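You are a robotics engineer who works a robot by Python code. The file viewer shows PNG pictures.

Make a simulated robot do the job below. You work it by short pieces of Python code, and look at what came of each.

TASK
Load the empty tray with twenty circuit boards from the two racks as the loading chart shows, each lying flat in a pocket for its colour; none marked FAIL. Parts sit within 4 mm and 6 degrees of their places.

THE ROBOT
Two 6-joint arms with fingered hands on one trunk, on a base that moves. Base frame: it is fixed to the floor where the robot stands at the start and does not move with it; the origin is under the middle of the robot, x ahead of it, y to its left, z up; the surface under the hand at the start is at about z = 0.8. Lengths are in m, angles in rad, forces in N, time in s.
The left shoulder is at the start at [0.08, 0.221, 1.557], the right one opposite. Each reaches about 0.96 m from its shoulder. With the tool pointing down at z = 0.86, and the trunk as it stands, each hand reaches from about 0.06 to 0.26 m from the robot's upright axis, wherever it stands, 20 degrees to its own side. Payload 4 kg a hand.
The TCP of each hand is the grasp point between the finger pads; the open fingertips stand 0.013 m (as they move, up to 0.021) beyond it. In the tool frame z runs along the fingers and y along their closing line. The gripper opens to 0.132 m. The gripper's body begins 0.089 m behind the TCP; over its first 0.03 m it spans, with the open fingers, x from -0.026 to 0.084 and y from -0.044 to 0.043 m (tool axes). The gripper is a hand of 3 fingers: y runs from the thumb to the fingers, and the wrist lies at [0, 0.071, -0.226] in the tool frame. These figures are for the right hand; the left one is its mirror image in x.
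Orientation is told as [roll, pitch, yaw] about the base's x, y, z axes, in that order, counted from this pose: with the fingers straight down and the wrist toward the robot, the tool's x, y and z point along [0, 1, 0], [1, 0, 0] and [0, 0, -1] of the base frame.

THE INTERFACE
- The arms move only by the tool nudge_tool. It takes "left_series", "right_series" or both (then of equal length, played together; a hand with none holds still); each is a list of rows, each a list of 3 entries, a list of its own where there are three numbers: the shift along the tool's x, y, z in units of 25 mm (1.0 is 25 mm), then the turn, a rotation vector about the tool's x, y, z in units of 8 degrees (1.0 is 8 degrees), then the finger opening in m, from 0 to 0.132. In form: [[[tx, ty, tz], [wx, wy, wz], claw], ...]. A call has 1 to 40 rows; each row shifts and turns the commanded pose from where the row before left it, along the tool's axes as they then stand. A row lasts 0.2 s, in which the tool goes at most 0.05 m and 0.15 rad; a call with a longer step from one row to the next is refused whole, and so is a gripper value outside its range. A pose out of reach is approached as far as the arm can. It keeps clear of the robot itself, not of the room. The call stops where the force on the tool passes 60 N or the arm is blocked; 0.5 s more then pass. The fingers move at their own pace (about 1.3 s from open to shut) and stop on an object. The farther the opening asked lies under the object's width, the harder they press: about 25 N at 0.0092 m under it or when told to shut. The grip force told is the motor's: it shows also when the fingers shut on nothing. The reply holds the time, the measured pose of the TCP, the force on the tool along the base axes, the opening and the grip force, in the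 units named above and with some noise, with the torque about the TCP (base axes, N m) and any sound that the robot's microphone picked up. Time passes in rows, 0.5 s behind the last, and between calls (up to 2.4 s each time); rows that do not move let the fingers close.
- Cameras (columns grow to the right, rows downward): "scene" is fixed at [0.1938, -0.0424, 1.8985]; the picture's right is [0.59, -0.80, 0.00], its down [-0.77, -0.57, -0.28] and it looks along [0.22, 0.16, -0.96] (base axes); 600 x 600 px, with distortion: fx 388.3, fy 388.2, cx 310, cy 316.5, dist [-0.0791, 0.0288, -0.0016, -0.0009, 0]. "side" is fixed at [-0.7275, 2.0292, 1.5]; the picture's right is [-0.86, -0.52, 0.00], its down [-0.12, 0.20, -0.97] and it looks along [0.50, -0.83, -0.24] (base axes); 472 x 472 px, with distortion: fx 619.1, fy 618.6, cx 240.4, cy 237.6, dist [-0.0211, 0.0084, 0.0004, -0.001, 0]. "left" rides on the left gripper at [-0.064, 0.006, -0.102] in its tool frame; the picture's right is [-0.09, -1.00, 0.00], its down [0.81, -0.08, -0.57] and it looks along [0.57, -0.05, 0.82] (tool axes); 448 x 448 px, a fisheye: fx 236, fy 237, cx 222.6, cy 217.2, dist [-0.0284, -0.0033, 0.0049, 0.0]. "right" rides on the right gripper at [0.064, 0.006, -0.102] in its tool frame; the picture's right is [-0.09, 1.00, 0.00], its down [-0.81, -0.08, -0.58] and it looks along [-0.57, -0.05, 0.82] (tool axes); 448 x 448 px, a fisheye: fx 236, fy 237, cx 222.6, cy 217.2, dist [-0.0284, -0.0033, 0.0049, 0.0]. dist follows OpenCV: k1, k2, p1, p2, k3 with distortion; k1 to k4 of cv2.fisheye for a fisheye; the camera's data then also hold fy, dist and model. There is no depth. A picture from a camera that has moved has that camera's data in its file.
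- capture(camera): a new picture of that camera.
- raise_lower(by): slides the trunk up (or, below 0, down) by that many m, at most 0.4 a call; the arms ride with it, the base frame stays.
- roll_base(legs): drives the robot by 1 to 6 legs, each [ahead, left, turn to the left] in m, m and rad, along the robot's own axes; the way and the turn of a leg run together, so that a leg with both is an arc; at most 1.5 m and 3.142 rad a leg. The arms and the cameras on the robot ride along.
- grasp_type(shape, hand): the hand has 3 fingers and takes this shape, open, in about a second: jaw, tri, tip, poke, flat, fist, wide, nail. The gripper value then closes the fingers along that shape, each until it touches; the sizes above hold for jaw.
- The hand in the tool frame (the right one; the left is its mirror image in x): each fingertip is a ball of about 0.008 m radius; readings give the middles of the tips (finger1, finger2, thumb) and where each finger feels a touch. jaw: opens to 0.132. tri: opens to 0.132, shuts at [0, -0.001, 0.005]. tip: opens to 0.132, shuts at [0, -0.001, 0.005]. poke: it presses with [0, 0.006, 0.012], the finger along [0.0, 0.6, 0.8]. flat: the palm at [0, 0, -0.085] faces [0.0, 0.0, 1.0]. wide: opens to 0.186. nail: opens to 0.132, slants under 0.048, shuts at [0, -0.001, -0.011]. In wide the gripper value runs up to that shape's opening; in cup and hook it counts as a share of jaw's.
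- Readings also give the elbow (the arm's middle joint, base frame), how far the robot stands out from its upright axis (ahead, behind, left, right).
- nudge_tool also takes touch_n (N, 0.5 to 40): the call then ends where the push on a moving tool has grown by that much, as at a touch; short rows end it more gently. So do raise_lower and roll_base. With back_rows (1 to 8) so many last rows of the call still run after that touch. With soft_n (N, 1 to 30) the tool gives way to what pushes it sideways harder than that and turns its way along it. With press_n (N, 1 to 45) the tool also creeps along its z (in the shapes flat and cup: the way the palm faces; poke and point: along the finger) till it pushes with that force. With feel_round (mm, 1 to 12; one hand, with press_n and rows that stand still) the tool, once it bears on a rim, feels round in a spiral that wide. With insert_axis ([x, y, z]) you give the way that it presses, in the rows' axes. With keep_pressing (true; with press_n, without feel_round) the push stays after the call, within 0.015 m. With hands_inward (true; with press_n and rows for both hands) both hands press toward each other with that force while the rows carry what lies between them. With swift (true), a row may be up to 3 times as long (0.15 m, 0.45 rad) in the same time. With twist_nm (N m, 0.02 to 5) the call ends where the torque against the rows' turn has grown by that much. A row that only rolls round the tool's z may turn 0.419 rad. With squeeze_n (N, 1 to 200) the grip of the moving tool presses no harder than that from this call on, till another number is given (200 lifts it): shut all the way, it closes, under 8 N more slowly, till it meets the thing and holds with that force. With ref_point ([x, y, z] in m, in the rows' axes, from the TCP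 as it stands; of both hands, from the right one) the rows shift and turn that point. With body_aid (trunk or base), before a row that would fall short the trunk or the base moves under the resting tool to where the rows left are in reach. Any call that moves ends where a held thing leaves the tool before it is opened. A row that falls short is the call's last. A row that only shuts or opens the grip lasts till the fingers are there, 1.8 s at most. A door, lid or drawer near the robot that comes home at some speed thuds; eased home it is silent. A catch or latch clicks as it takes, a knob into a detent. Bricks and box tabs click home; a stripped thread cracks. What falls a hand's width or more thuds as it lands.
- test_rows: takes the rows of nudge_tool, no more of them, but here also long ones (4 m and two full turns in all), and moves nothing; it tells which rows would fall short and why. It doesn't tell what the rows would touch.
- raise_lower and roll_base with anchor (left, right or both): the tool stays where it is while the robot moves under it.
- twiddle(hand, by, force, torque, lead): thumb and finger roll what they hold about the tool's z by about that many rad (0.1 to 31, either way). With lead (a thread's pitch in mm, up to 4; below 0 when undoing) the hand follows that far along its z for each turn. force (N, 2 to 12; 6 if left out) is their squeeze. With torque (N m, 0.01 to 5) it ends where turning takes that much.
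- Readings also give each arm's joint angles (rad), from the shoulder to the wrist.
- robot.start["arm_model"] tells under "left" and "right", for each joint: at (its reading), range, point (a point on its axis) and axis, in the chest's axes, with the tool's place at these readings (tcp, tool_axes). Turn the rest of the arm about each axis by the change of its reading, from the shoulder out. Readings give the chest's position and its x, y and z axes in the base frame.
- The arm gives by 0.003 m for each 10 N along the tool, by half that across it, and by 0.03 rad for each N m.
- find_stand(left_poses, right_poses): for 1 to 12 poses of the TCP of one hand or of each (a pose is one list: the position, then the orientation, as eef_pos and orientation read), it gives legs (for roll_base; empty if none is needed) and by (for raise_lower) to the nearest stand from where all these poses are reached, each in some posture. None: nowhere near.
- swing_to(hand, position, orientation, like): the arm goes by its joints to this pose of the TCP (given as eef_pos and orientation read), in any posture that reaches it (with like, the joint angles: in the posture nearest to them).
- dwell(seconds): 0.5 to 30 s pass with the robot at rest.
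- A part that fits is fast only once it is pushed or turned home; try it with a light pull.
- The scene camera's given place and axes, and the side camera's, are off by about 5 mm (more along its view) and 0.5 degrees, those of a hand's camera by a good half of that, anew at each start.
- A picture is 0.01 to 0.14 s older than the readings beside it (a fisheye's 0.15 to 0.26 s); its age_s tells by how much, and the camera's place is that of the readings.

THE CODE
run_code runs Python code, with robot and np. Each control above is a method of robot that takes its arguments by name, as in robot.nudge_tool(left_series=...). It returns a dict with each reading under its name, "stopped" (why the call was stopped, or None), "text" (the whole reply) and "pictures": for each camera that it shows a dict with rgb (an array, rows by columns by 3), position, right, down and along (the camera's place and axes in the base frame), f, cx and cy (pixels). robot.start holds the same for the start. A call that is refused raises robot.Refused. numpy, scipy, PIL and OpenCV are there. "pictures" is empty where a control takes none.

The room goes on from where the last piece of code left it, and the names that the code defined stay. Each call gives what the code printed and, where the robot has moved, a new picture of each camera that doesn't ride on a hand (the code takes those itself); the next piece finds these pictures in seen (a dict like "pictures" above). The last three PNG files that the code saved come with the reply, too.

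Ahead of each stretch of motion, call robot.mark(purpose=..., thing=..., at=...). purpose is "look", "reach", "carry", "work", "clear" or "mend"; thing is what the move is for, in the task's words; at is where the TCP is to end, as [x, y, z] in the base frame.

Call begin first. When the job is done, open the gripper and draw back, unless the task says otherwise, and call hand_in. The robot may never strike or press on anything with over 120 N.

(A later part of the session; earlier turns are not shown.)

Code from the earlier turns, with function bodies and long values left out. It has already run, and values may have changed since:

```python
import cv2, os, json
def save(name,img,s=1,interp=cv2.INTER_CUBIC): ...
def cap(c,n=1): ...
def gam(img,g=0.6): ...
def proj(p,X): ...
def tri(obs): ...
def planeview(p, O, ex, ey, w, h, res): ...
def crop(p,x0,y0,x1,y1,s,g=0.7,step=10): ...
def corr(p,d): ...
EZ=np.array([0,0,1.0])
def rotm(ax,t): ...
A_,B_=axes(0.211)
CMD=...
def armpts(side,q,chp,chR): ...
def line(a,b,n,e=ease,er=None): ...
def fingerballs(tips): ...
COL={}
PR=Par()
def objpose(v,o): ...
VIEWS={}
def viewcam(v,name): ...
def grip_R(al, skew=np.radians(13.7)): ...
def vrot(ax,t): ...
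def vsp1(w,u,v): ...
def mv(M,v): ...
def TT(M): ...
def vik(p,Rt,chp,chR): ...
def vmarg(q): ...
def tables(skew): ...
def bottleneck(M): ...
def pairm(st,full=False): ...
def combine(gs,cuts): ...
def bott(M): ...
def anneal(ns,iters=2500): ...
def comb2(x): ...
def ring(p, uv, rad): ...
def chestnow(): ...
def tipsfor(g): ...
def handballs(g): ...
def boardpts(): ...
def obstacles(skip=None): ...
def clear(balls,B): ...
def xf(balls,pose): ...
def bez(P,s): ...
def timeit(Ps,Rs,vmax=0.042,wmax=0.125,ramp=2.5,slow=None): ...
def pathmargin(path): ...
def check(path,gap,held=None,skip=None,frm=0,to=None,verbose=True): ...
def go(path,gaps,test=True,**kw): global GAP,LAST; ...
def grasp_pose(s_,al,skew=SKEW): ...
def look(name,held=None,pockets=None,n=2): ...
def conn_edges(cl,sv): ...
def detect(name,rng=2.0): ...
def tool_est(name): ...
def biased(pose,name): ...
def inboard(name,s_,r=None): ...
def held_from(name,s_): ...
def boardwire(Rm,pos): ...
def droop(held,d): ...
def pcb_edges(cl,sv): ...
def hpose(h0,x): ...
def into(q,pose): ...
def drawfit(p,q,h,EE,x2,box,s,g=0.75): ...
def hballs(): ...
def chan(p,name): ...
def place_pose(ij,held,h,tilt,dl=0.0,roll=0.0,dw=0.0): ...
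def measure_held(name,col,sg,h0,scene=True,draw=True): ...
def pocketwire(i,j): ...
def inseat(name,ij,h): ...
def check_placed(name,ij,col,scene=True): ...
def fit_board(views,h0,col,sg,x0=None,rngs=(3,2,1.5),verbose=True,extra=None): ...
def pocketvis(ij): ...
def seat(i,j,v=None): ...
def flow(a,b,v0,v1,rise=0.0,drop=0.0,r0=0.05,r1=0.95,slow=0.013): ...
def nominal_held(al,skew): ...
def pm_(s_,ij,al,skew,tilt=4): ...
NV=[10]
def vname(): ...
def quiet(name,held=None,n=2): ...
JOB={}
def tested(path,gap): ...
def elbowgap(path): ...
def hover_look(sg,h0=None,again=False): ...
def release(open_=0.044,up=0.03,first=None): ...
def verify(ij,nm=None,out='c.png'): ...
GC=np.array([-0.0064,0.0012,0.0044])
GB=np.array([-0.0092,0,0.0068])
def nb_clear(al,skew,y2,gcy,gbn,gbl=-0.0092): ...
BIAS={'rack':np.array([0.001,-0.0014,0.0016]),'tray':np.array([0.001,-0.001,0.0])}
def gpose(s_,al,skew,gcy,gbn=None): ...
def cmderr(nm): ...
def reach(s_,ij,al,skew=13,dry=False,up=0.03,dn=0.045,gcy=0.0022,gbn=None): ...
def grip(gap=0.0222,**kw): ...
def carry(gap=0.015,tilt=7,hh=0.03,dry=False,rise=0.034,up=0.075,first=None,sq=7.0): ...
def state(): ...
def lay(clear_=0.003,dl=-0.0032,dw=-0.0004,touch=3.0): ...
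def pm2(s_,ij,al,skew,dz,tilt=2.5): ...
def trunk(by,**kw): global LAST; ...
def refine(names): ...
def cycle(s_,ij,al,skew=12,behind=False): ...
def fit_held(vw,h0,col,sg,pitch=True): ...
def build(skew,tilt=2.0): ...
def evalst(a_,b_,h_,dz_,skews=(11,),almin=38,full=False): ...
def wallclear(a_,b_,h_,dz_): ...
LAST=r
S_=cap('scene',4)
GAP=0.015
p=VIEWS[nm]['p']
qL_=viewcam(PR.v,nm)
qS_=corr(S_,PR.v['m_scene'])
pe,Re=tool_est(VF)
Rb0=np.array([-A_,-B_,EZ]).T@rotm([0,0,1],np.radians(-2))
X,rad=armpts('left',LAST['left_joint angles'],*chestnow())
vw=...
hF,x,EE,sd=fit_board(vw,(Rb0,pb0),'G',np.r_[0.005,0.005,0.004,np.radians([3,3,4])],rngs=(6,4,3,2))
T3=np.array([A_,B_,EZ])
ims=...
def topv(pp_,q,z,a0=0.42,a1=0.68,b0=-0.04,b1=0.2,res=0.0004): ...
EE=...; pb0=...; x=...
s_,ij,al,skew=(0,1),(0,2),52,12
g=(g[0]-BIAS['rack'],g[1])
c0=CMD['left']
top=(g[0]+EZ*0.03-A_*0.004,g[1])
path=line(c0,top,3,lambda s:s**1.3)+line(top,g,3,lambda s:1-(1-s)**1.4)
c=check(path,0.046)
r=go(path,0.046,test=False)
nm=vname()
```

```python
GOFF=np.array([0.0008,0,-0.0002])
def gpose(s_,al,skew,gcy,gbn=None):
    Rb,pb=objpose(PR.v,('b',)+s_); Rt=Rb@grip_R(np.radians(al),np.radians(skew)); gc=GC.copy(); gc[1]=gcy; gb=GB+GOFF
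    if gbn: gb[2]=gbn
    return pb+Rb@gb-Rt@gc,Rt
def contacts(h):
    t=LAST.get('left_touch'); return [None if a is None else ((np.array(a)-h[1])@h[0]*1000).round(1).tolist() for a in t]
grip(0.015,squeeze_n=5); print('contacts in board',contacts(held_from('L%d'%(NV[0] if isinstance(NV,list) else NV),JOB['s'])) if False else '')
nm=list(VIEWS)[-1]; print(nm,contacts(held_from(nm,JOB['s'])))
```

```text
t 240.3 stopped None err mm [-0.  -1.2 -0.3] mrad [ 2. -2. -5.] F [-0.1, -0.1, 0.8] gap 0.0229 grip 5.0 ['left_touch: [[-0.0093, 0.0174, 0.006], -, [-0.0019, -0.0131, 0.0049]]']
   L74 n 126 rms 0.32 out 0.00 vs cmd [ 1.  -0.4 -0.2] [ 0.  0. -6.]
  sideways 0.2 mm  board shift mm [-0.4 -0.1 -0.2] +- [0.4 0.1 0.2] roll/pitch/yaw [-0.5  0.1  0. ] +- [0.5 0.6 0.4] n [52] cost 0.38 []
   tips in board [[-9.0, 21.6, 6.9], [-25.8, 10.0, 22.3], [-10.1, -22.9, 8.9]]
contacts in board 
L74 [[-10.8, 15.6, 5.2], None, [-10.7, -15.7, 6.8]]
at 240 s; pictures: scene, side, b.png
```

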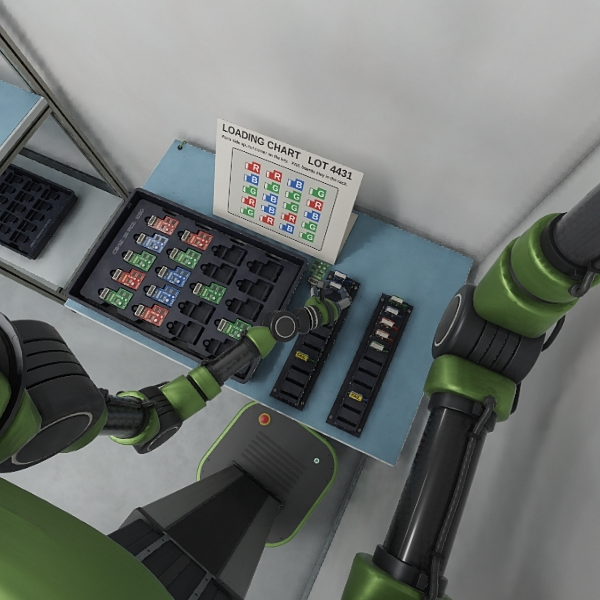

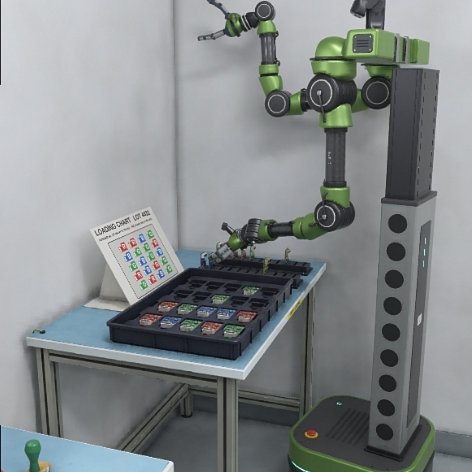

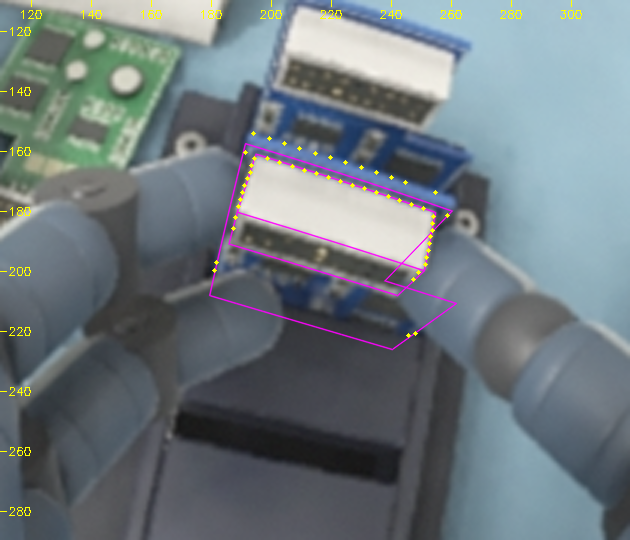

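```python
names=list(VIEWS)
for a,b in zip(names[:-1],names[1:]):
    if not b.startswith('L') or not a.startswith('L'): continue
    d=set(VIEWS[a]['present'])-set(VIEWS[b]['present'])
    if len(d)==1:
        s_=list(d)[0]; rr=VIEWS[b]['r']; t=rr.get('left_touch')
        if t is None: continue
        h=held_from(b,s_); f=lambda x:None if x is None else ((np.array(x)-h[1])@h[0]*1000).round(1).tolist()
        ang=np.degrees(np.arcsin(-h[0][2,2])); sk=np.degrees(np.arctan2(h[0][0,1],h[0][1,1]))
        print(b,s_,'al %.0f skew %.1f'%(ang,sk),'touch',[f(x) for x in t],'tips',[f(x) for x in rr['left_fingertips']][::2],rr['left_gripper_force'],rr['left_contact_force'])
```

```text
L6 (0, 10) al 0 skew -102.0 touch [[36.2, 602.4, -148.3], None, [38.7, 602.2, -179.8]] tips [[36.2, 603.0, -142.3], [38.8, 601.2, -185.4]] 2.5 [-0.9, 0.9, -0.8]
L12 (0, 9) al 52 skew -13.3 touch [[-10.7, 19.0, 5.2], None, [-10.7, -11.7, 10.4]] tips [[-10.4, 24.5, 6.0], [-11.1, -18.5, 10.5]] 20.2 [2.2, -2.4, 0.5]
L17 (0, 8) al 56 skew -12.9 touch [[-10.0, 18.1, 4.8], None, [-11.7, -13.0, 8.5]] tips [[-9.7, 24.3, 5.4], [-11.1, -20.0, 9.4]] 11.7 [-0.6, -1.1, 2.1]
L22 (0, 6) al 60 skew -9.8 touch [[-9.9, 18.0, 1.5], None, [-13.3, -14.9, 7.5]] tips [[-9.3, 24.5, 5.4], [-13.1, -20.6, 8.1]] 2.2 [0.7, 0.1, 1.3]
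L29 (0, 5) al 56 skew -12.0 touch [[-10.0, 15.9, 4.5], None, [-11.4, -15.9, 7.1]] tips [[-10.0, 21.3, 4.0], [-12.2, -22.5, 7.3]] 4.9 [0.4, -0.7, -0.6]
L34 (1, 10) al 42 skew -11.3 touch [[-10.2, 15.6, 4.2], None, [-10.9, -14.7, 7.2]] tips [[-9.3, 22.5, 5.4], [-10.1, -21.7, 9.2]] 3.9 [0.3, -0.2, 0.6]
L39 (1, 9) al 47 skew -11.1 touch [[-9.5, 17.2, 4.1], None, [-11.2, -15.2, 8.6]] tips [[-10.0, 22.9, 4.6], [-11.8, -21.6, 7.9]] 5.0 [0.0, -0.2, -0.2]
L44 (1, 7) al 59 skew -9.8 touch [[-9.1, 17.7, 2.8], None, [-13.3, -14.8, 7.2]] tips [[-8.5, 23.2, 4.8], [-11.5, -21.9, 8.1]] 2.7 [0.5, -1.1, 0.0]
L49 (1, 6) al 55 skew -11.0 touch [[-9.2, 17.1, 6.0], None, [-11.8, -13.6, 9.7]] tips [[-9.1, 22.4, 5.6], [-10.9, -21.7, 8.7]] 4.6 [0.7, 0.2, 1.1]
L54 (1, 5) al 55 skew -10.9 touch [[-9.1, 16.4, 4.0], None, [-10.6, -14.3, 8.2]] tips [[-10.0, 22.6, 4.3], [-10.7, -22.4, 8.6]] 4.8 [-0.9, -0.4, 0.4]
L61 (0, 4) al 48 skew -11.0 touch [[-9.7, 16.3, 4.8], None, [-12.7, -15.0, 8.6]] tips [[-9.7, 22.3, 5.0], [-11.4, -21.8, 9.5]] 5.6 [0.8, -0.8, 0.4]
L66 (0, 3) al 50 skew -11.2 touch [[-9.9, 17.7, 3.4], None, [-11.2, -13.8, 6.6]] tips [[-9.5, 23.6, 4.2], [-11.0, -21.1, 7.7]] 5.1 [0.7, -0.9, 0.6]
L71 (0, 2) al 52 skew -10.8 touch [[-10.9, 16.2, 5.2], None, [-13.1, -16.5, 9.4]] tips [[-9.7, 21.4, 5.9], [-12.9, -23.2, 9.1]] 4.4 [0.0, -0.3, 0.1]
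L74 (0, 1) al 52 skew -11.9 touch [[-10.8, 15.6, 5.2], None, [-10.7, -15.7, 6.8]] tips [[-9.5, 21.5, 3.8], [-10.5, -22.9, 7.6]] 5.0 [-0.1, -0.1, 0.8]
at 240 s; pictures: none, as the robot has not moved
```

```python
JOB['h']=droop(JOB['h'],np.radians(1.5)); carry(sq=5,tilt=8,rise=0.038)
if lay(): release()
```

```text
carry bow 0 0 rows 22 margin 0.21 hand [('insert', 25.4), ('rim', 27.9), ('(0, 0)', 53.3)] board [('rim', 9.5), ('insert', 14.7), ('(0, 0)', 21.5)] arm [('(0, 7)', 71.7)] right arm 0.291
t 245.3 stopped None err mm [ 0.6 -0.3 -0.7] mrad [ 5. -1. -1.] F [-0.6, 0.1, 0.2] gap 0.0228 grip 4.7 ['left_touch: [[-0.0101, 0.017, 0.0057], -, [-0.0024, -0.013, 0.0039]]']
   L75 n 216 rms 0.48 out 0.01 vs cmd [ 1.4  0.3 -0.5] [ 0. -1.  1.]
  sideways 0.2 mm droop -2.0 (score 25)  board shift mm [-0.3 -0.  -0.1] +- [0.4 0.1 0.2] roll/pitch/yaw [ 0.3 -0.1  0. ] +- [0.4 0.3 0.2] n [59, 21] cost 0.34 [ 0.2 -0.4]
  in seat frame: roll/pitch/yaw [-0.3 -6.   0. ] pinch off [-3.7 -0.5 29.1] wide end off [-2.6 -0.6 21.3] tips z over insert [32.2 46.9 34.3]
lay h 8.0 tilt 8.0 rows 5 margin 0.24 hand [('insert', 4.2), ('rim', 13.9), ('table', 37.8)] board [] arm [('conn', 150.7)] right arm 0.291
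t 246.8 stopped None err mm [0.4 1.3 0.5] mrad [ 2. -1. -3.] F [0.5, 0.5, -1.5] gap 0.0228 grip 4.9 ['left_touch: [[-0.0099, 0.0169, 0.0063], -, [-0.0018, -0.013, 0.0038]]']
   L76 n 187 rms 0.45 out 0.01 vs cmd [1.6 0.2 1.1] [ 1. -3.  0.]
  sideways 0.2 mm droop 0.0 (score 28)  board shift mm [-0.  0.  0.] +- [0.4 0.1 0.2] roll/pitch/yaw [-0.2 -0.1 -0.1] +- [0.4 0.3 0.2] n [57, 21] cost 0.26 [ 0.  -0.5]
  in seat frame: roll/pitch/yaw [-0.1 -8.2 -0.1] pinch off [-2.2 -0.6  9.6] wide end off [-0.4 -0.5 -1. ] tips z over insert [12.7 26.8 14.6]
GOOD
t 249.0 stopped None err mm [-0.8  0.8  0.9] mrad [ 4. -4.  1.] F [-0.9, -0.4, -0.1] gap 0.043 grip 0.1 []
   L77 n 269 rms 0.47 out 0.01 vs cmd [ 0.5  0.5 -0.5] [ 2. -3.  2.]
  board shift mm [-0.5 -0.6 -1.2] +- [0.4 0.1 0.3] roll/pitch/yaw [-0.2  0.4  0.7] +- [0.4 0.2 0.2] n [88, 19] cost 0.12 [ 0.  -0.1]
at 249 s; pictures: scene, side, a.png, c.png
```

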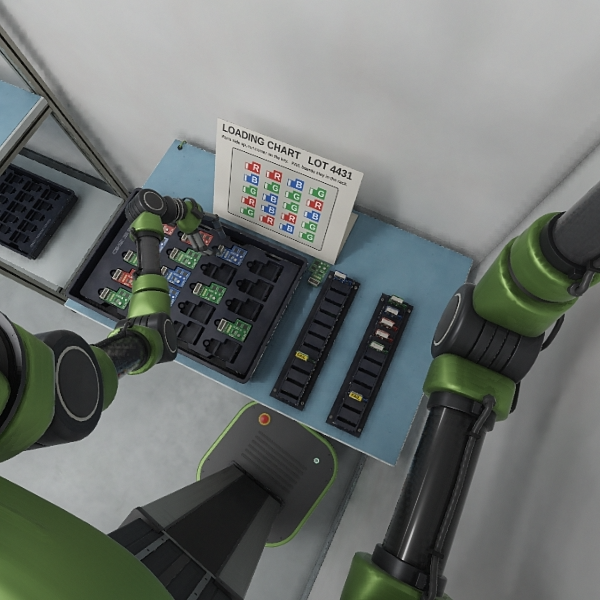

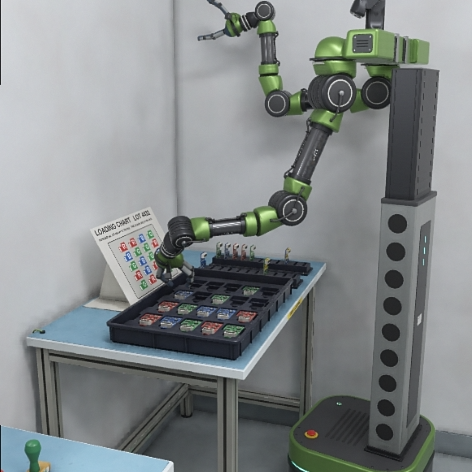

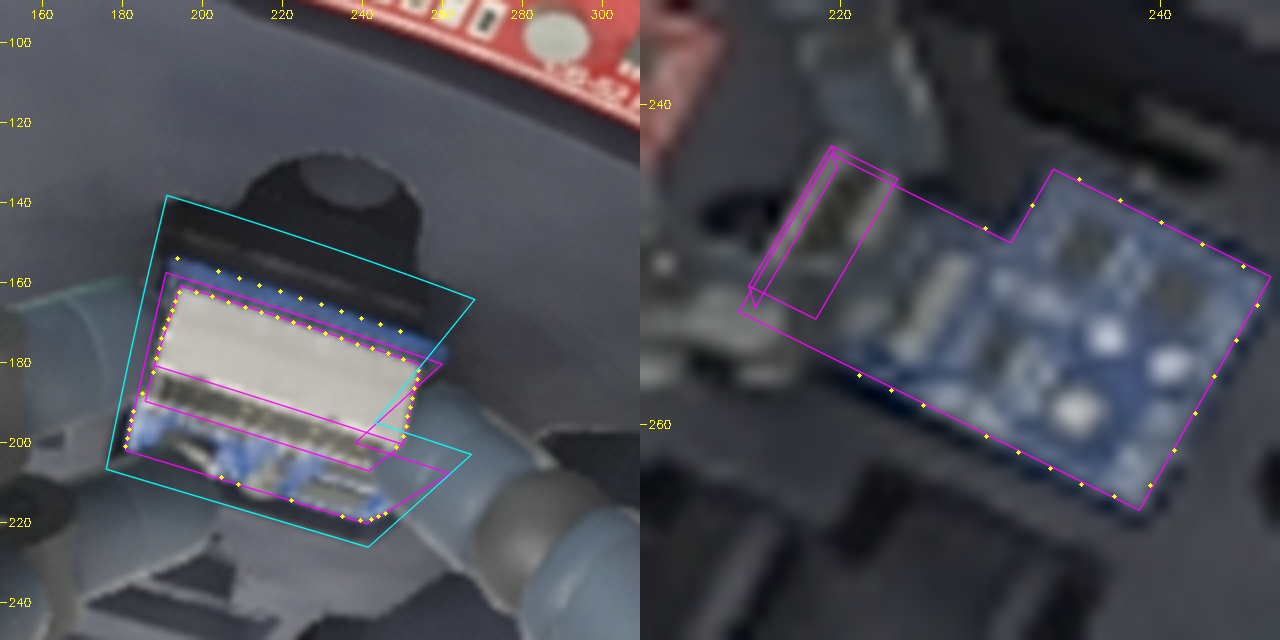

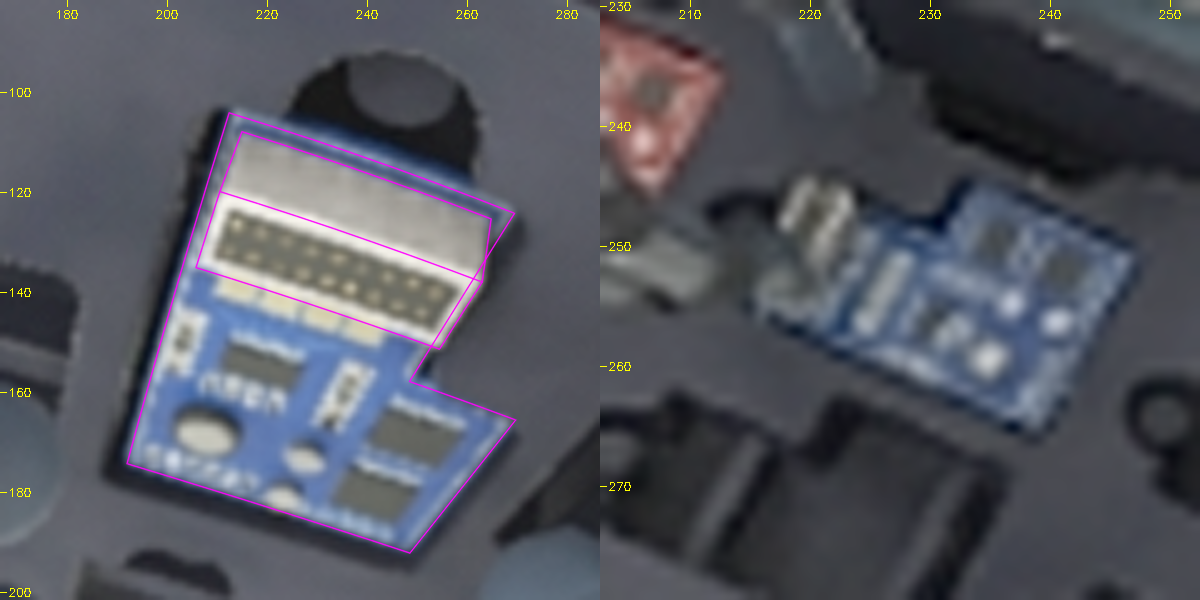

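```python
def gripok():
    nm=list(VIEWS)[-1]; c=contacts(held_from(nm,JOB['s'])); print('   contacts',c); return c[2][0]>-12.6 and c[2][2]<9.0 and c[0][0]>-12.6 and max(c[0][0],c[2][0])<-5.5
def finish():
    JOB['h']=droop(JOB['h'],np.radians(0.5)); carry(sq=5,tilt=8,rise=0.038)
    if lay(): release(first=0.036 if JOB['ij'][0]==4 else None); return True
    return False
def cycle(s_,ij,al,skew=12):
    reach(s_,ij,al,skew=skew,gcy=0.0012); grip(0.015,squeeze_n=5)
    if not gripok(): print('GRIP OFF CENTRE'); return False
    return finish()
S_clear=cap('scene',6)
print(cycle((0,0),(4,2),54,12))
```

```text
reach (0, 0) bow 0 0 rows 22 margin 0.22 hand [('(0, 0)', 7.1), ('rack', 16.3), ('rim', 23.3)] board [] arm [('(0, 7)', 70.5)] right arm 0.291
t 253.8 stopped None err mm [-2.3 -0.7  0.3] mrad [ 1. -3. -0.] F [0.2, -0.4, -0.4] gap 0.0447 grip 0.0 []
   L78 n 84 rms 0.45 out 0.02 vs cmd [-0.9  0.1  0.8] [ 1. -5. -1.]
   tips in board [[-9.4, 31.1, 8.5], [-29.7, 27.0, 22.2], [-8.1, -31.5, 8.0]]
t 255.5 stopped None err mm [-1.4 -1.1 -0.1] mrad [-3.  0. -1.] F [0.2, -0.4, -0.7] gap 0.0262 grip 5.1 ['left_touch: [[-0.0097, 0.016, 0.0051], -, [-0.0023, -0.0139, 0.0028]]']
   L79 n 53 rms 0.26 out 0.00 vs cmd [-0.2 -0.5 -0.6] [-4. -1. -2.]
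  sideways -1.0 mm  board shift mm [-0.4 -0.1 -0.2] +- [0.4 0.1 0.3] roll/pitch/yaw [-0.3 -0.1 -0.1] +- [0.5 0.6 0.6] n [35] cost 0.11 []
   tips in board [[-8.3, 22.2, 7.1], [-25.3, 10.5, 21.4], [-9.1, -23.0, 8.9]]
   contacts [[-10.3, 14.4, 5.4], None, [-9.6, -16.3, 7.9]]
carry bow 0.15 0 rows 23 margin 0.23 hand [('rim', 17.1), ('insert', 25.1), ('conn', 54.5)] board [('rim', 10.1), ('insert', 14.9), ('conn', 19.6)] arm [('(0, 7)', 72.1)] right arm 0.287
t 260.6 stopped None err mm [-1.7 -1.2 -0.7] mrad [ 1. -2. -1.] F [0.0, 0.7, -0.3] gap 0.0242 grip 5.2 ['left_touch: [[-0.0097, 0.0148, 0.0041], -, [-0.0024, -0.0137, 0.0039]]']
   L80 n 170 rms 0.59 out 0.06 vs cmd [ 0.2 -0.5  2. ] [ 3. -4.  1.]
  sideways -0.2 mm droop 2.0 (score 19)  board shift mm [0.3 0.1 0.1] +- [0.5 0.1 0.2] roll/pitch/yaw [-1.2  0.   0.2] +- [0.4 0.2 0.3] n [61, 25] cost 0.28 [ 0.4 -0.7]
  in seat frame: roll/pitch/yaw [ -1.  -10.2   0. ] pinch off [-3.5  0.6 31.6] wide end off [-1.1  0.4 18.5] tips z over insert [33.9 47.9 36.1]
lay h 8.6 tilt 8.6 rows 5 margin 0.41 hand [('insert', 2.1), ('rim', 3.1), ('table', 35.7)] board [] arm [('rim', 130.4)] right arm 0.289
t 262.5 stopped stopped in row 5 (left hand): the force on the tool changed by as much as was asked; the commanded pose now lies on the row's line, as far along as the tool got err mm [ 1.3 -0.2  1.5] mrad [ 2. -2. -4.] F [-0.3, -0.1, 0.5] gap 0.0244 grip 5.1 ['left_touch: [[-0.0099, 0.0168, 0.0047], -, [-0.0018, -0.0149, 0.0057]]']
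   L81 n 195 rms 0.50 out 0.03 vs cmd [ 0.8  0.2 -0.8] [-1.  1. -2.]
  sideways 0.2 mm droop -1.0 (score 30)  board shift mm [-0.2 -0.  -0. ] +- [0.4 0.1 0.2] roll/pitch/yaw [ 0.6  0.2 -0.1] +- [0.4 0.3 0.3] n [56, 22] cost 0.26 [-0.5 -0.8]
  in seat frame: roll/pitch/yaw [-0.2 -7.2 -0.6] pinch off [-1.9 -2.3  7.3] wide end off [-0.4 -1.6 -2. ] tips z over insert [10.  24.2 11.3]
NOT GOOD
False
at 263 s; pictures: scene, side, b.png, a.png
```

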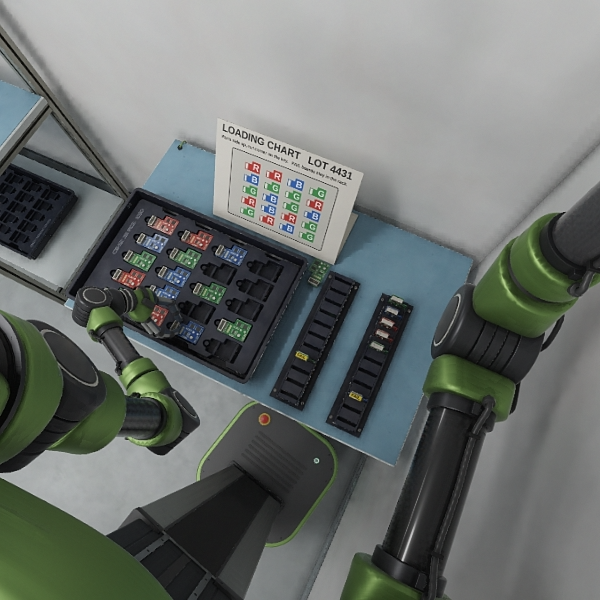

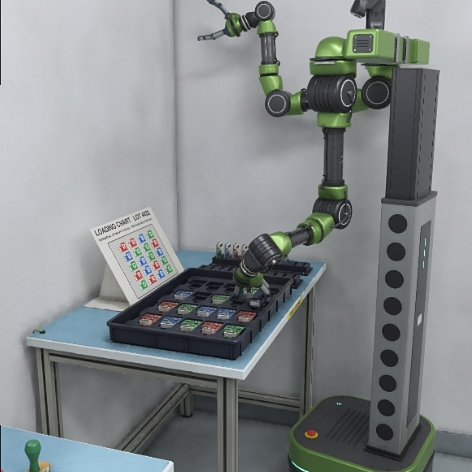

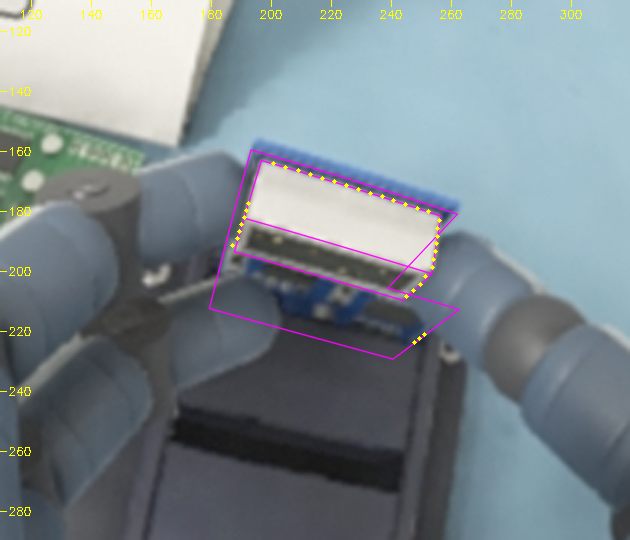

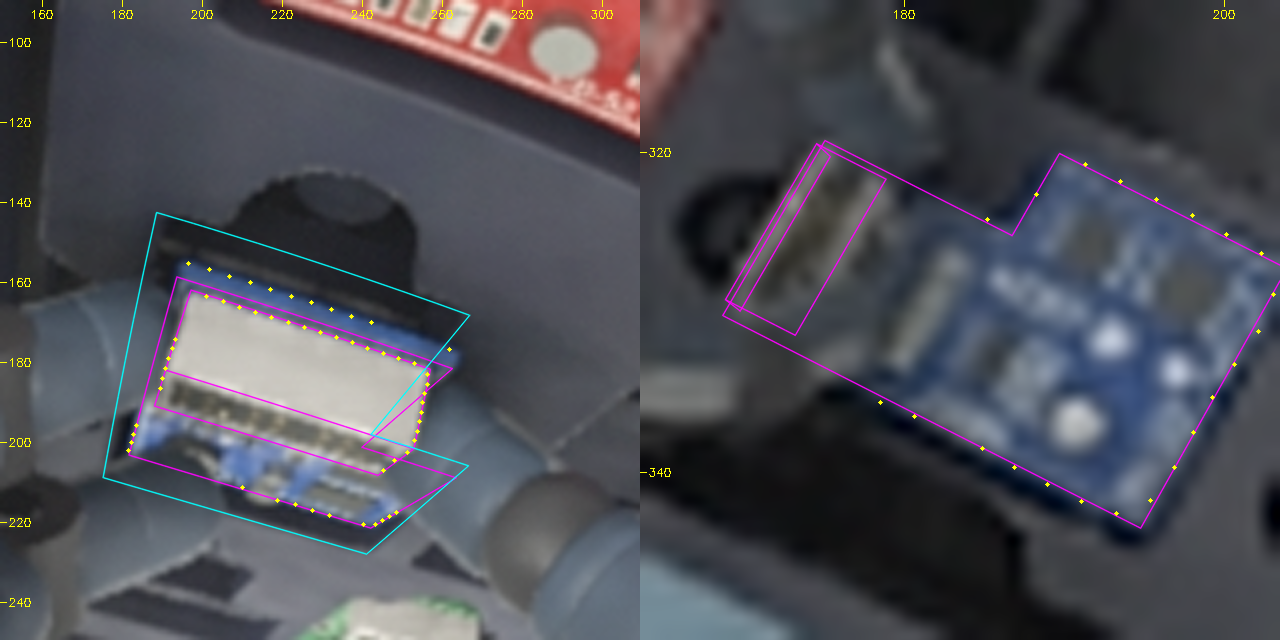

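```python
Rs,ps=seat(*JOB['ij']); c=CMD['left']; tg=(c[0]+Rs@np.array([0,0.0013,0.0008]),c[1])
r=go([tg],GAP)
hover_look(np.r_[0.0008,0.001,0.0008,np.radians([1.5,2,1.5])]); ang,pin,wid=state()
if abs(pin[1])<2.0 and abs(wid[1])<2.1 and -5.3<pin[0]<0.6 and wid[2]<2.6: release(first=0.036)
```

```text
t 263.1 stopped None err mm [-0.6  0.3 -1. ] mrad [0. 0. 0.] F [-0.8, 0.5, -0.7] gap 0.0244 grip 4.8 ['left_touch: [[-0.0101, 0.0153, 0.0056], -, [-0.0022, -0.0136, 0.004]]']
   L82 n 188 rms 0.33 out 0.02 vs cmd [ 0.9  1.  -0.8] [1. 3. 1.]
  sideways 0.0 mm droop 0.0 (score 30)  board shift mm [-0.1 -0.  -0. ] +- [0.4 0.1 0.2] roll/pitch/yaw [ 0. -0.  0.] +- [0.4 0.2 0.2] n [63, 22] cost 0.27 [-0.3 -0.6]
  in seat frame: roll/pitch/yaw [ 0.  -7.3 -0.4] pinch off [-1.1 -1.3  8.1] wide end off [ 0.4 -0.8 -1.4] tips z over insert [10.9 25.1 12.1]
t 265.1 stopped None err mm [-0.1  0.9 -1.9] mrad [-0.  1.  0.] F [-0.1, -0.2, -0.6] gap 0.0444 grip 0.0 []
   L83 n 253 rms 0.40 out 0.00 vs cmd [ 0.1  1.7 -0.7] [2. 3. 0.]
  board shift mm [ 1.  -0.3 -0.5] +- [0.3 0.1 0.3] roll/pitch/yaw [0.1 0.4 0.3] +- [0.4 0.2 0.2] n [77, 25] cost 0.19 [ 0.  -0.2]
at 265 s; pictures: scene, side, a.png, c.png
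```

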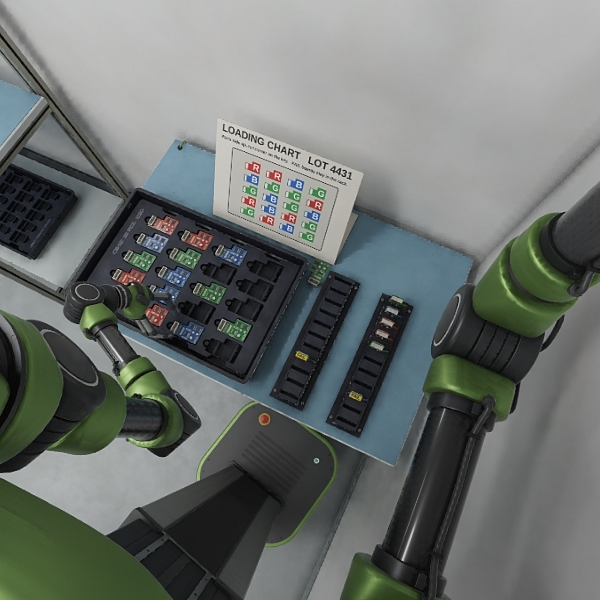

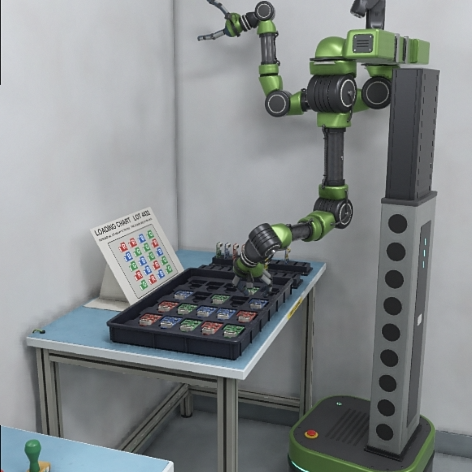

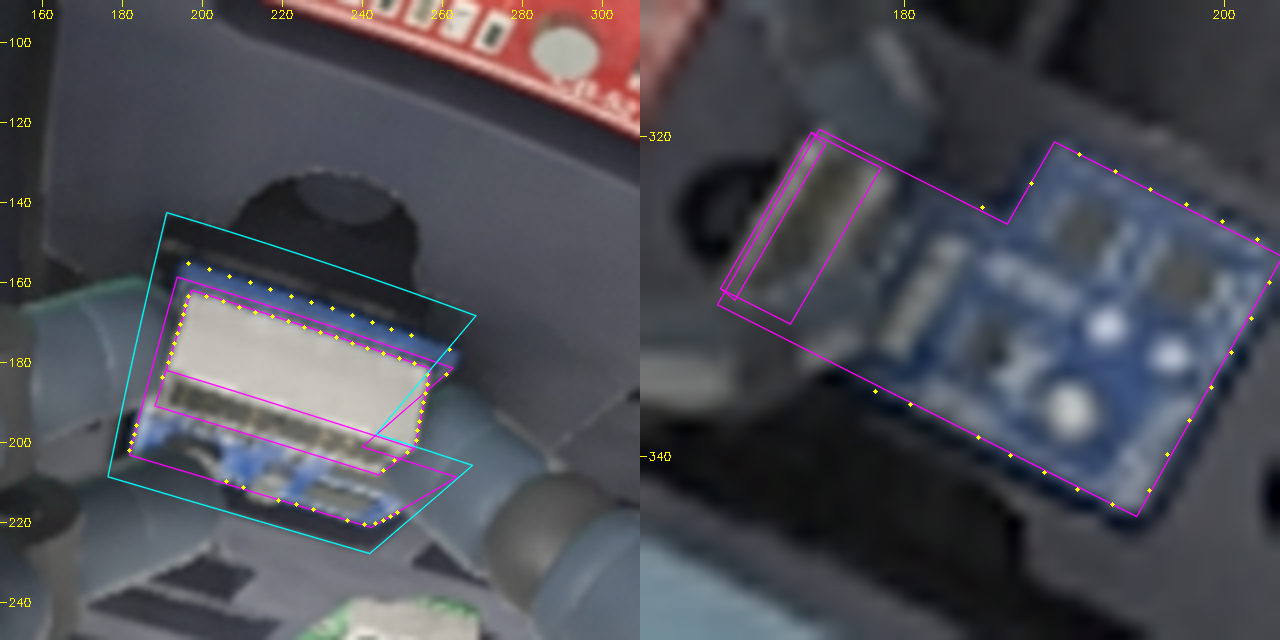

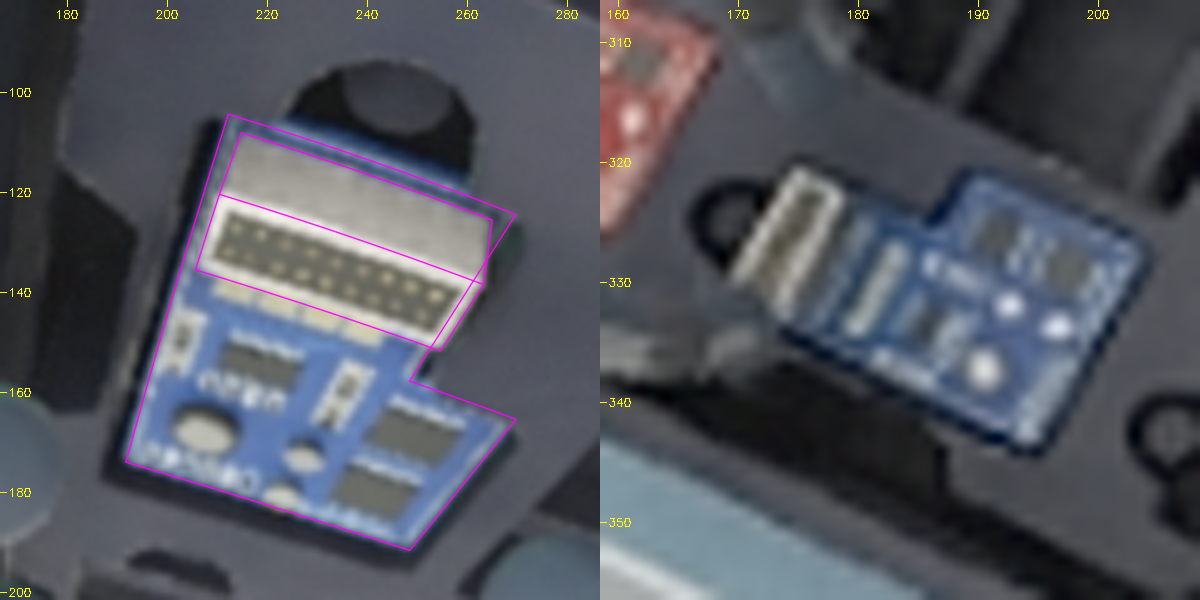

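```python
S_=cap('scene',8); qS_=corr(S_,PR.v['m_scene'])
def hview(nm,sg=0.5):
    pe,Re=tool_est(nm); rr=VIEWS[nm]['r']; return (VIEWS[nm]['p'],viewcam(PR.v,nm),xf(fingerballs(rr['left_fingertips']),(pe,Re)),sg)
FV=['L72','L73','L74','L78','L79']
vw=[hview(n_) for n_ in FV]+[(S_,qS_,None,0.3)]
for start in (hF,(Rb0,A_*0.5577+B_*0.088+EZ*0.805)):
    h,x,EE,sd=fit_board(vw,start,'G',np.r_[0.005,0.005,0.006,np.radians([4,6,4])],rngs=(4,3,2,1.5)); print(T3@h[1],(T3@h[0]).round(3).tolist())
hF2=h
ims=[]
for k,v_ in enumerate(vw):
    c=proj(v_[1],h[1]+h[0]@[-0.04,-0.005,0]).astype(int); w_,s_=(50,4) if k<5 else (20,10)
    ims.append(drawfit(v_[0],v_[1],h,EE[k],x[6+2*k:8+2*k],np.r_[c-w_,c+w_],s_))
save('a.png',np.concatenate([np.concatenate(ims[:3],1),np.concatenate(ims[3:],1)],0))
save('b.png',np.concatenate([topv(VIEWS['L78']['p'],viewcam(PR.v,'L78'),0.804),topv(S_,qS_,0.804)],1))
save('c.png',crop(VIEWS['L78']['p'],0,60,240,320,4,0.6))
```

```text
board shift mm [-0.5  0.3 -2.6] +- [0.4 0.4 0.9] roll/pitch/yaw [2.4 1.  0.5] +- [0.4 0.4 0.2] n [74, 48, 52, 26, 32, 18] cost 0.23 [-0.3  0.2 -0.1  0.3  0.4 -0.1  0.5  0.1 -0.2  0.2]
[0.5533 0.0858 0.812 ] [[-0.995, -0.035, 0.094], [0.035, -0.999, 0.004], [0.093, 0.007, 0.996]]
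  board shift mm [3.5 2.2 5.8] +- [0.4 0.4 0.9] roll/pitch/yaw [ 0.3 -5.4  0. ] +- [0.4 0.4 0.2] n [74, 48, 51, 26, 32, 18] cost 0.23 [-0.3  0.2 -0.1  0.2  0.3 -0.1  0.5  0.2 -0.2  0.2]
[0.5535 0.0859 0.8116] [[-0.995, -0.034, 0.094], [0.034, -0.999, 0.003], [0.094, 0.006, 0.996]]
at 265 s; pictures: a.png, b.png, c.png
```

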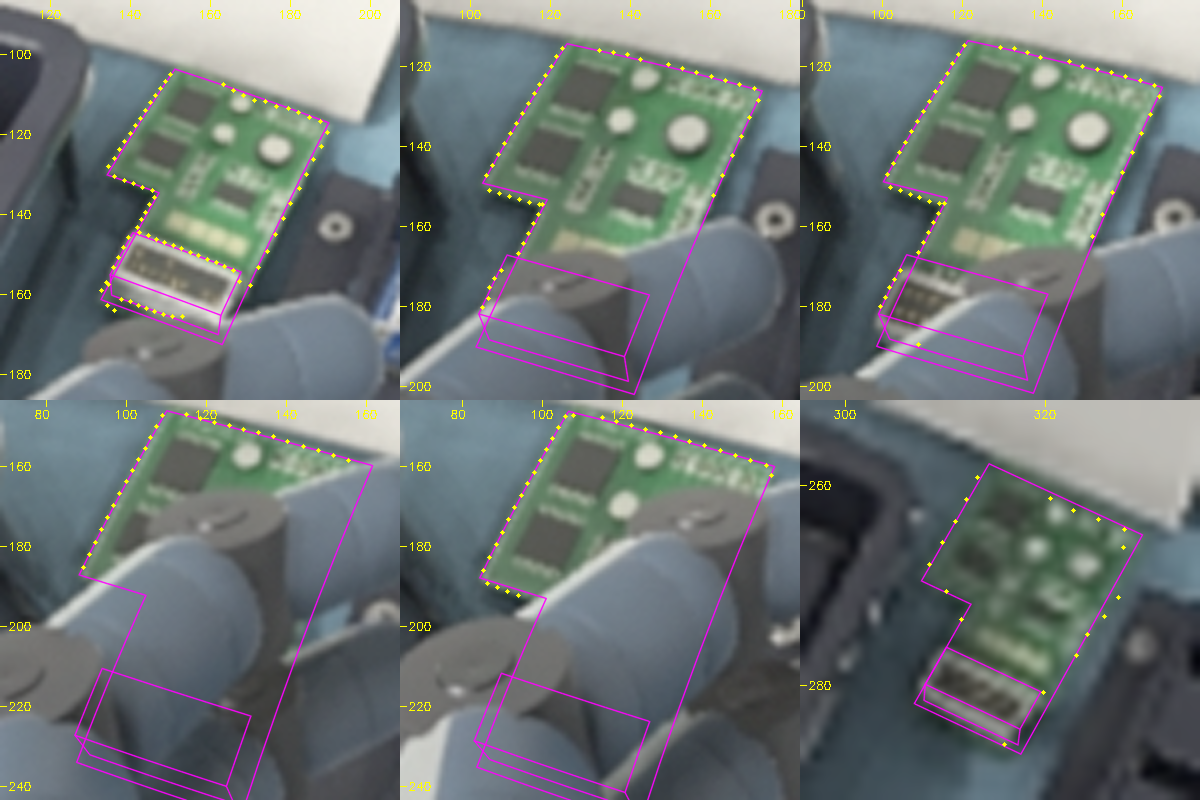

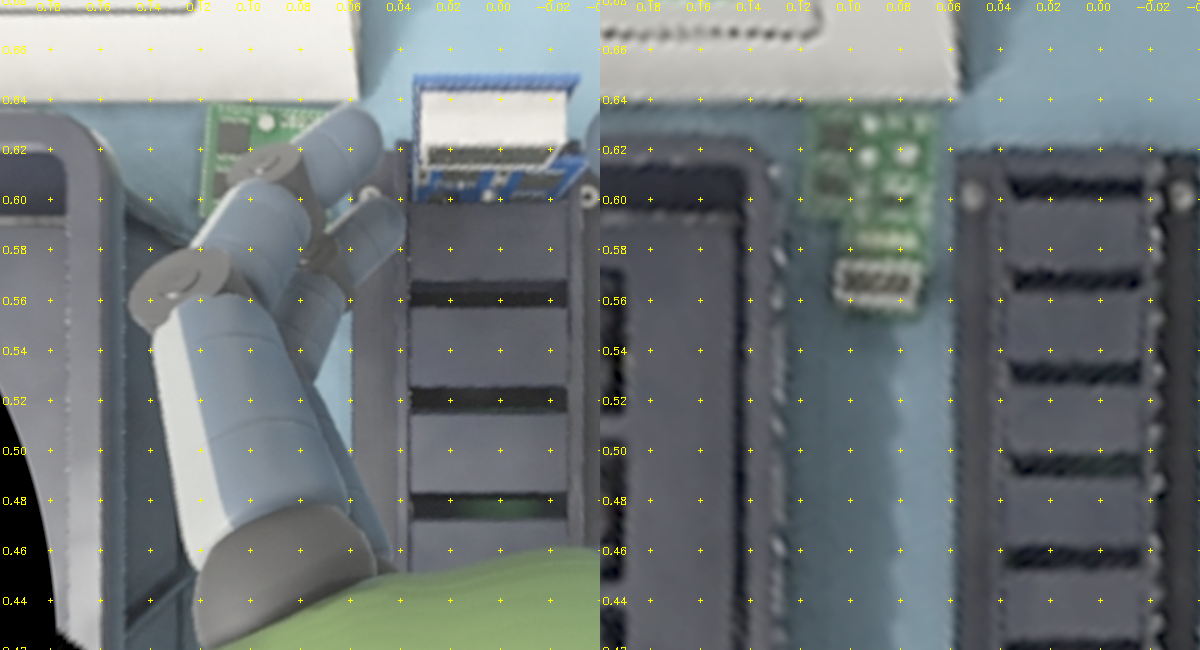

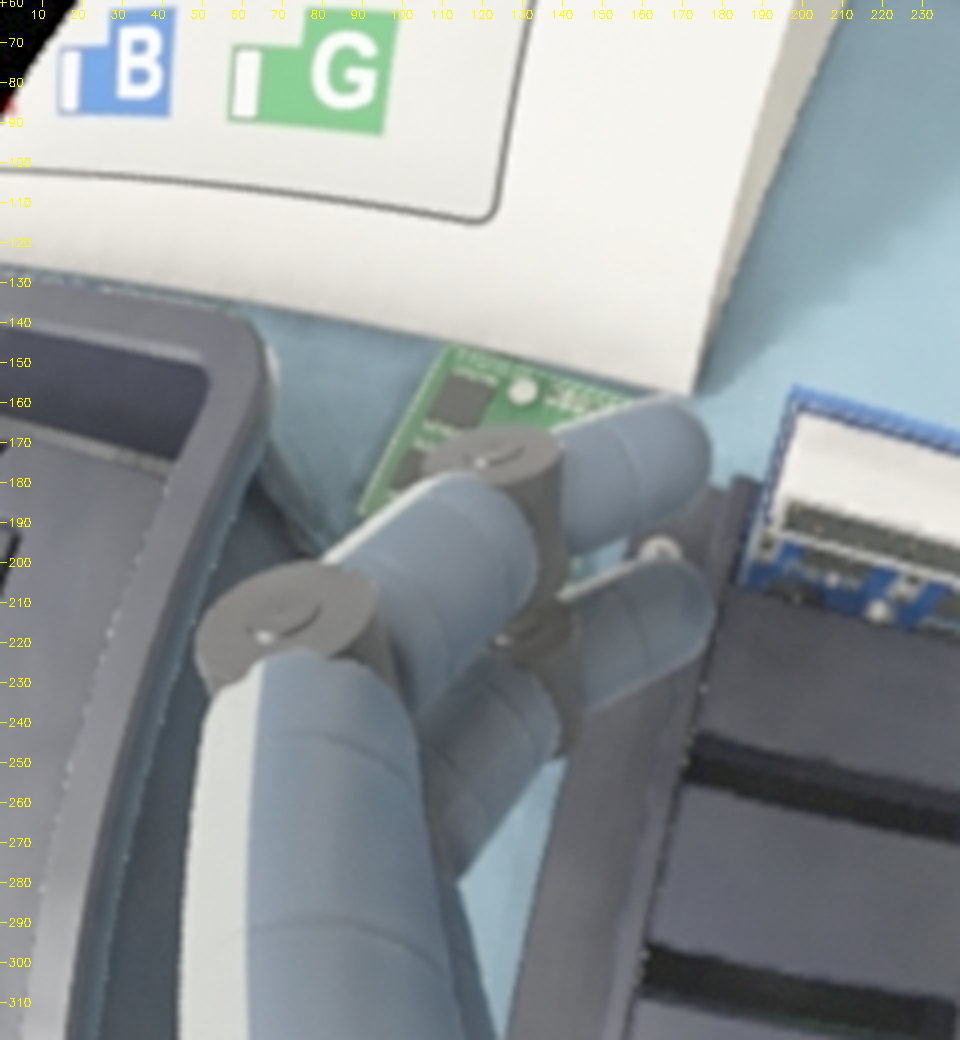

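```python
ex=lambda q,X:(X-hF2[1])@hF2[0][:,0]>-0.079
for start in (hF2,(Rb0,A_*0.5577+B_*0.088+EZ*0.805)):
    h,x,EE,sd=fit_board(vw,start,'G',np.r_[0.005,0.005,0.008,np.radians([4,6,4])],rngs=(4,3,2,1.5),extra=ex); print(T3@h[1],(T3@h[0]).round(3).tolist())
hF3=h
# chart corner, flange corner, screw
q72,q73,q78=[viewcam(PR.v,n_) for n_ in ('L72','L73','L78')]
save('a.png',np.concatenate([crop(VIEWS['L72']['p'],110,80,230,170,5,0.6),crop(VIEWS['L73']['p'],75,90,195,180,5,0.6)],1))
save('b.png',np.concatenate([crop(VIEWS['L78']['p'],50,125,200,215,4,0.6),crop(S_,290,250,350,286,10,0.6)],1))
for n_ in ('L72','L73','L78'): print(n_,T3@viewcam(PR.v,n_)['position'])
```

```text
board shift mm [ 0.7 -0.2 -0.3] +- [0.5 0.4 1. ] roll/pitch/yaw [ 0.1  0.8 -0.3] +- [1.  0.9 0.3] n [62, 37, 40, 13, 17, 16] cost 0.21 [-0.4  0.4 -0.2  0.5  0.3  0.1  0.5  0.2  0.  -0.1]
[0.553  0.0861 0.8112] [[-0.996, -0.039, 0.08], [0.04, -0.999, 0.006], [0.08, 0.009, 0.997]]
  board shift mm [3.9 1.9 5. ] +- [0.4 0.4 1.1] roll/pitch/yaw [ 0.3 -4.7 -0.2] +- [1.  0.9 0.3] n [62, 37, 41, 13, 17, 16] cost 0.23 [-0.4  0.4 -0.2  0.4  0.2  0.1  0.4  0.2  0.  -0.1]
[0.5532 0.0863 0.8108] [[-0.996, -0.039, 0.083], [0.039, -0.999, 0.002], [0.082, 0.005, 0.997]]
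L72 [0.4663 0.0454 1.0447]
L73 [0.4999 0.035  0.9881]
L78 [0.5305 0.0355 0.9871]
at 265 s; pictures: a.png, b.png
```

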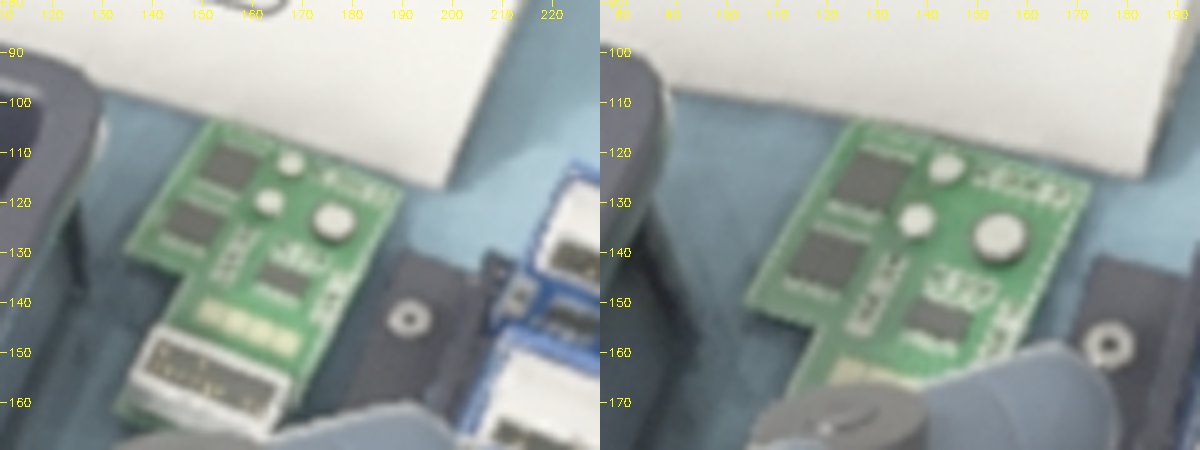

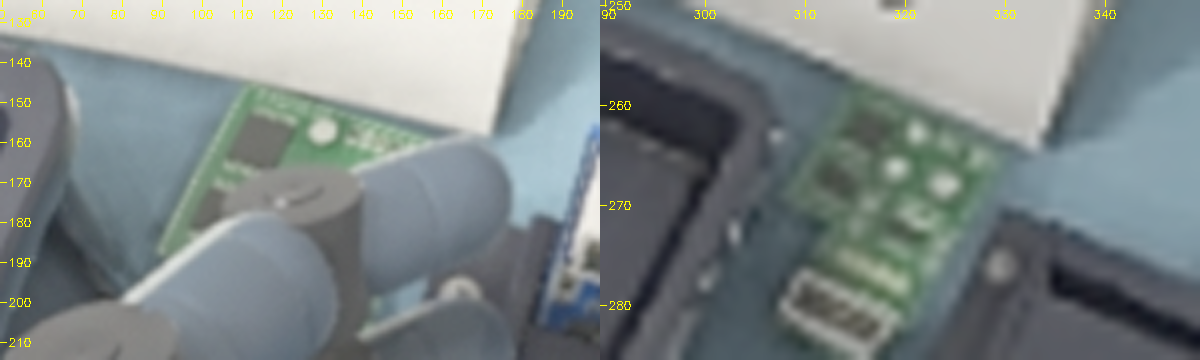

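```python
def T(obs_):
    X,e=tri([(q,np.array(u,float)) for q,u in obs_]); print((T3@X).round(4),[x.tolist() for x in e]); return T3@X
print('chart corner'); T([(q72,(198.2,117.5)),(q73,(183.3,125.5)),(q78,(172.5,158.5)),(qS_,(333.4,264.6))])
print('screw'); T([(q72,(191.3,143.2)),(q73,(176.3,158.5)),(q78,(164.5,197.3)),(qS_,(329.6,275.9))])
print('flange corner'); T([(q72,(191,129.3)),(q73,(174.2,140.5)),(qS_,(329.8,270.3))])
print('board wl'); T([(q72,(152,103.3)),(q73,(124.5,113.5)),(q78,(111.5,145.7))])
print('board shoulder'); T([(q72,(134.5,129.7)),(q73,(103.5,149.5)),(q78,(88.8,187.3)),(qS_,(307.7,269.3))])
print('big cap'); T([(q72,(176.3,123.6)),(q73,(154.3,136.7)),(qS_,(323.9,267.9))])
print('small cap'); T([(q72,(167.8,112.2)),(q73,(143.7,123.0)),(q78,(130,157.3)),(qS_,(321.2,262.6))])
# the tray rim: draw candidate lines
def L3(a,b): return np.linspace(T3.T@np.array(a),T3.T@np.array(b),30)
ims=[]
for pp_,q,box,s_ in ((VIEWS['L72']['p'],q72,(40,70,160,270),4),(VIEWS['L78']['p'],q78,(0,120,120,320),4),(S_,qS_,(270,245,330,345),8)):
    im=crop(pp_,*box,s_,0.6)
    for col_,a,b in (((255,0,0),(0.45,0.120,0.86),(0.6,0.120,0.86)),((0,255,255),(0.45,0.131,0.86),(0.6,0.131,0.86)),((255,0,255),(0.45,0.131,0.803),(0.6,0.131,0.803))):
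        for u in proj(q,L3(a,b)): cv2.circle(im,tuple(((u-box[:2]+0.5)*s_).astype(int)),1,col_,-1)
    ims.append(im)
save('a.png',np.concatenate(ims,1))
```

```text
chart corner
[0.6415 0.0563 0.8024] [[-0.3, 0.4], [0.4, -0.4], [0.0, -0.2], [-0.0, -0.0]]
screw
[0.6024 0.0521 0.8041] [[-0.1, 0.3], [0.4, -0.2], [0.5, 0.1], [-0.2, -0.1]]
flange corner
[0.6172 0.0583 0.8091] [[-0.1, 0.3], [0.8, -0.2], [-0.2, -0.1]]
board wl
[0.6397 0.1177 0.8029] [[-0.1, 0.6], [0.8, -0.2], [-0.8, -0.6]]
board shoulder
[0.593  0.1195 0.8073] [[0.0, 1.2], [0.1, -0.7], [-0.6, -0.5], [0.1, -0.1]]
big cap
[0.6157 0.0768 0.8114] [[-0.4, 0.9], [0.7, -1.3], [-0.1, 0.0]]
small cap
[0.6279 0.0919 0.8108] [[-0.0, 0.9], [0.6, -0.8], [0.1, -0.6], [-0.2, 0.0]]
at 265 s; pictures: a.png
```

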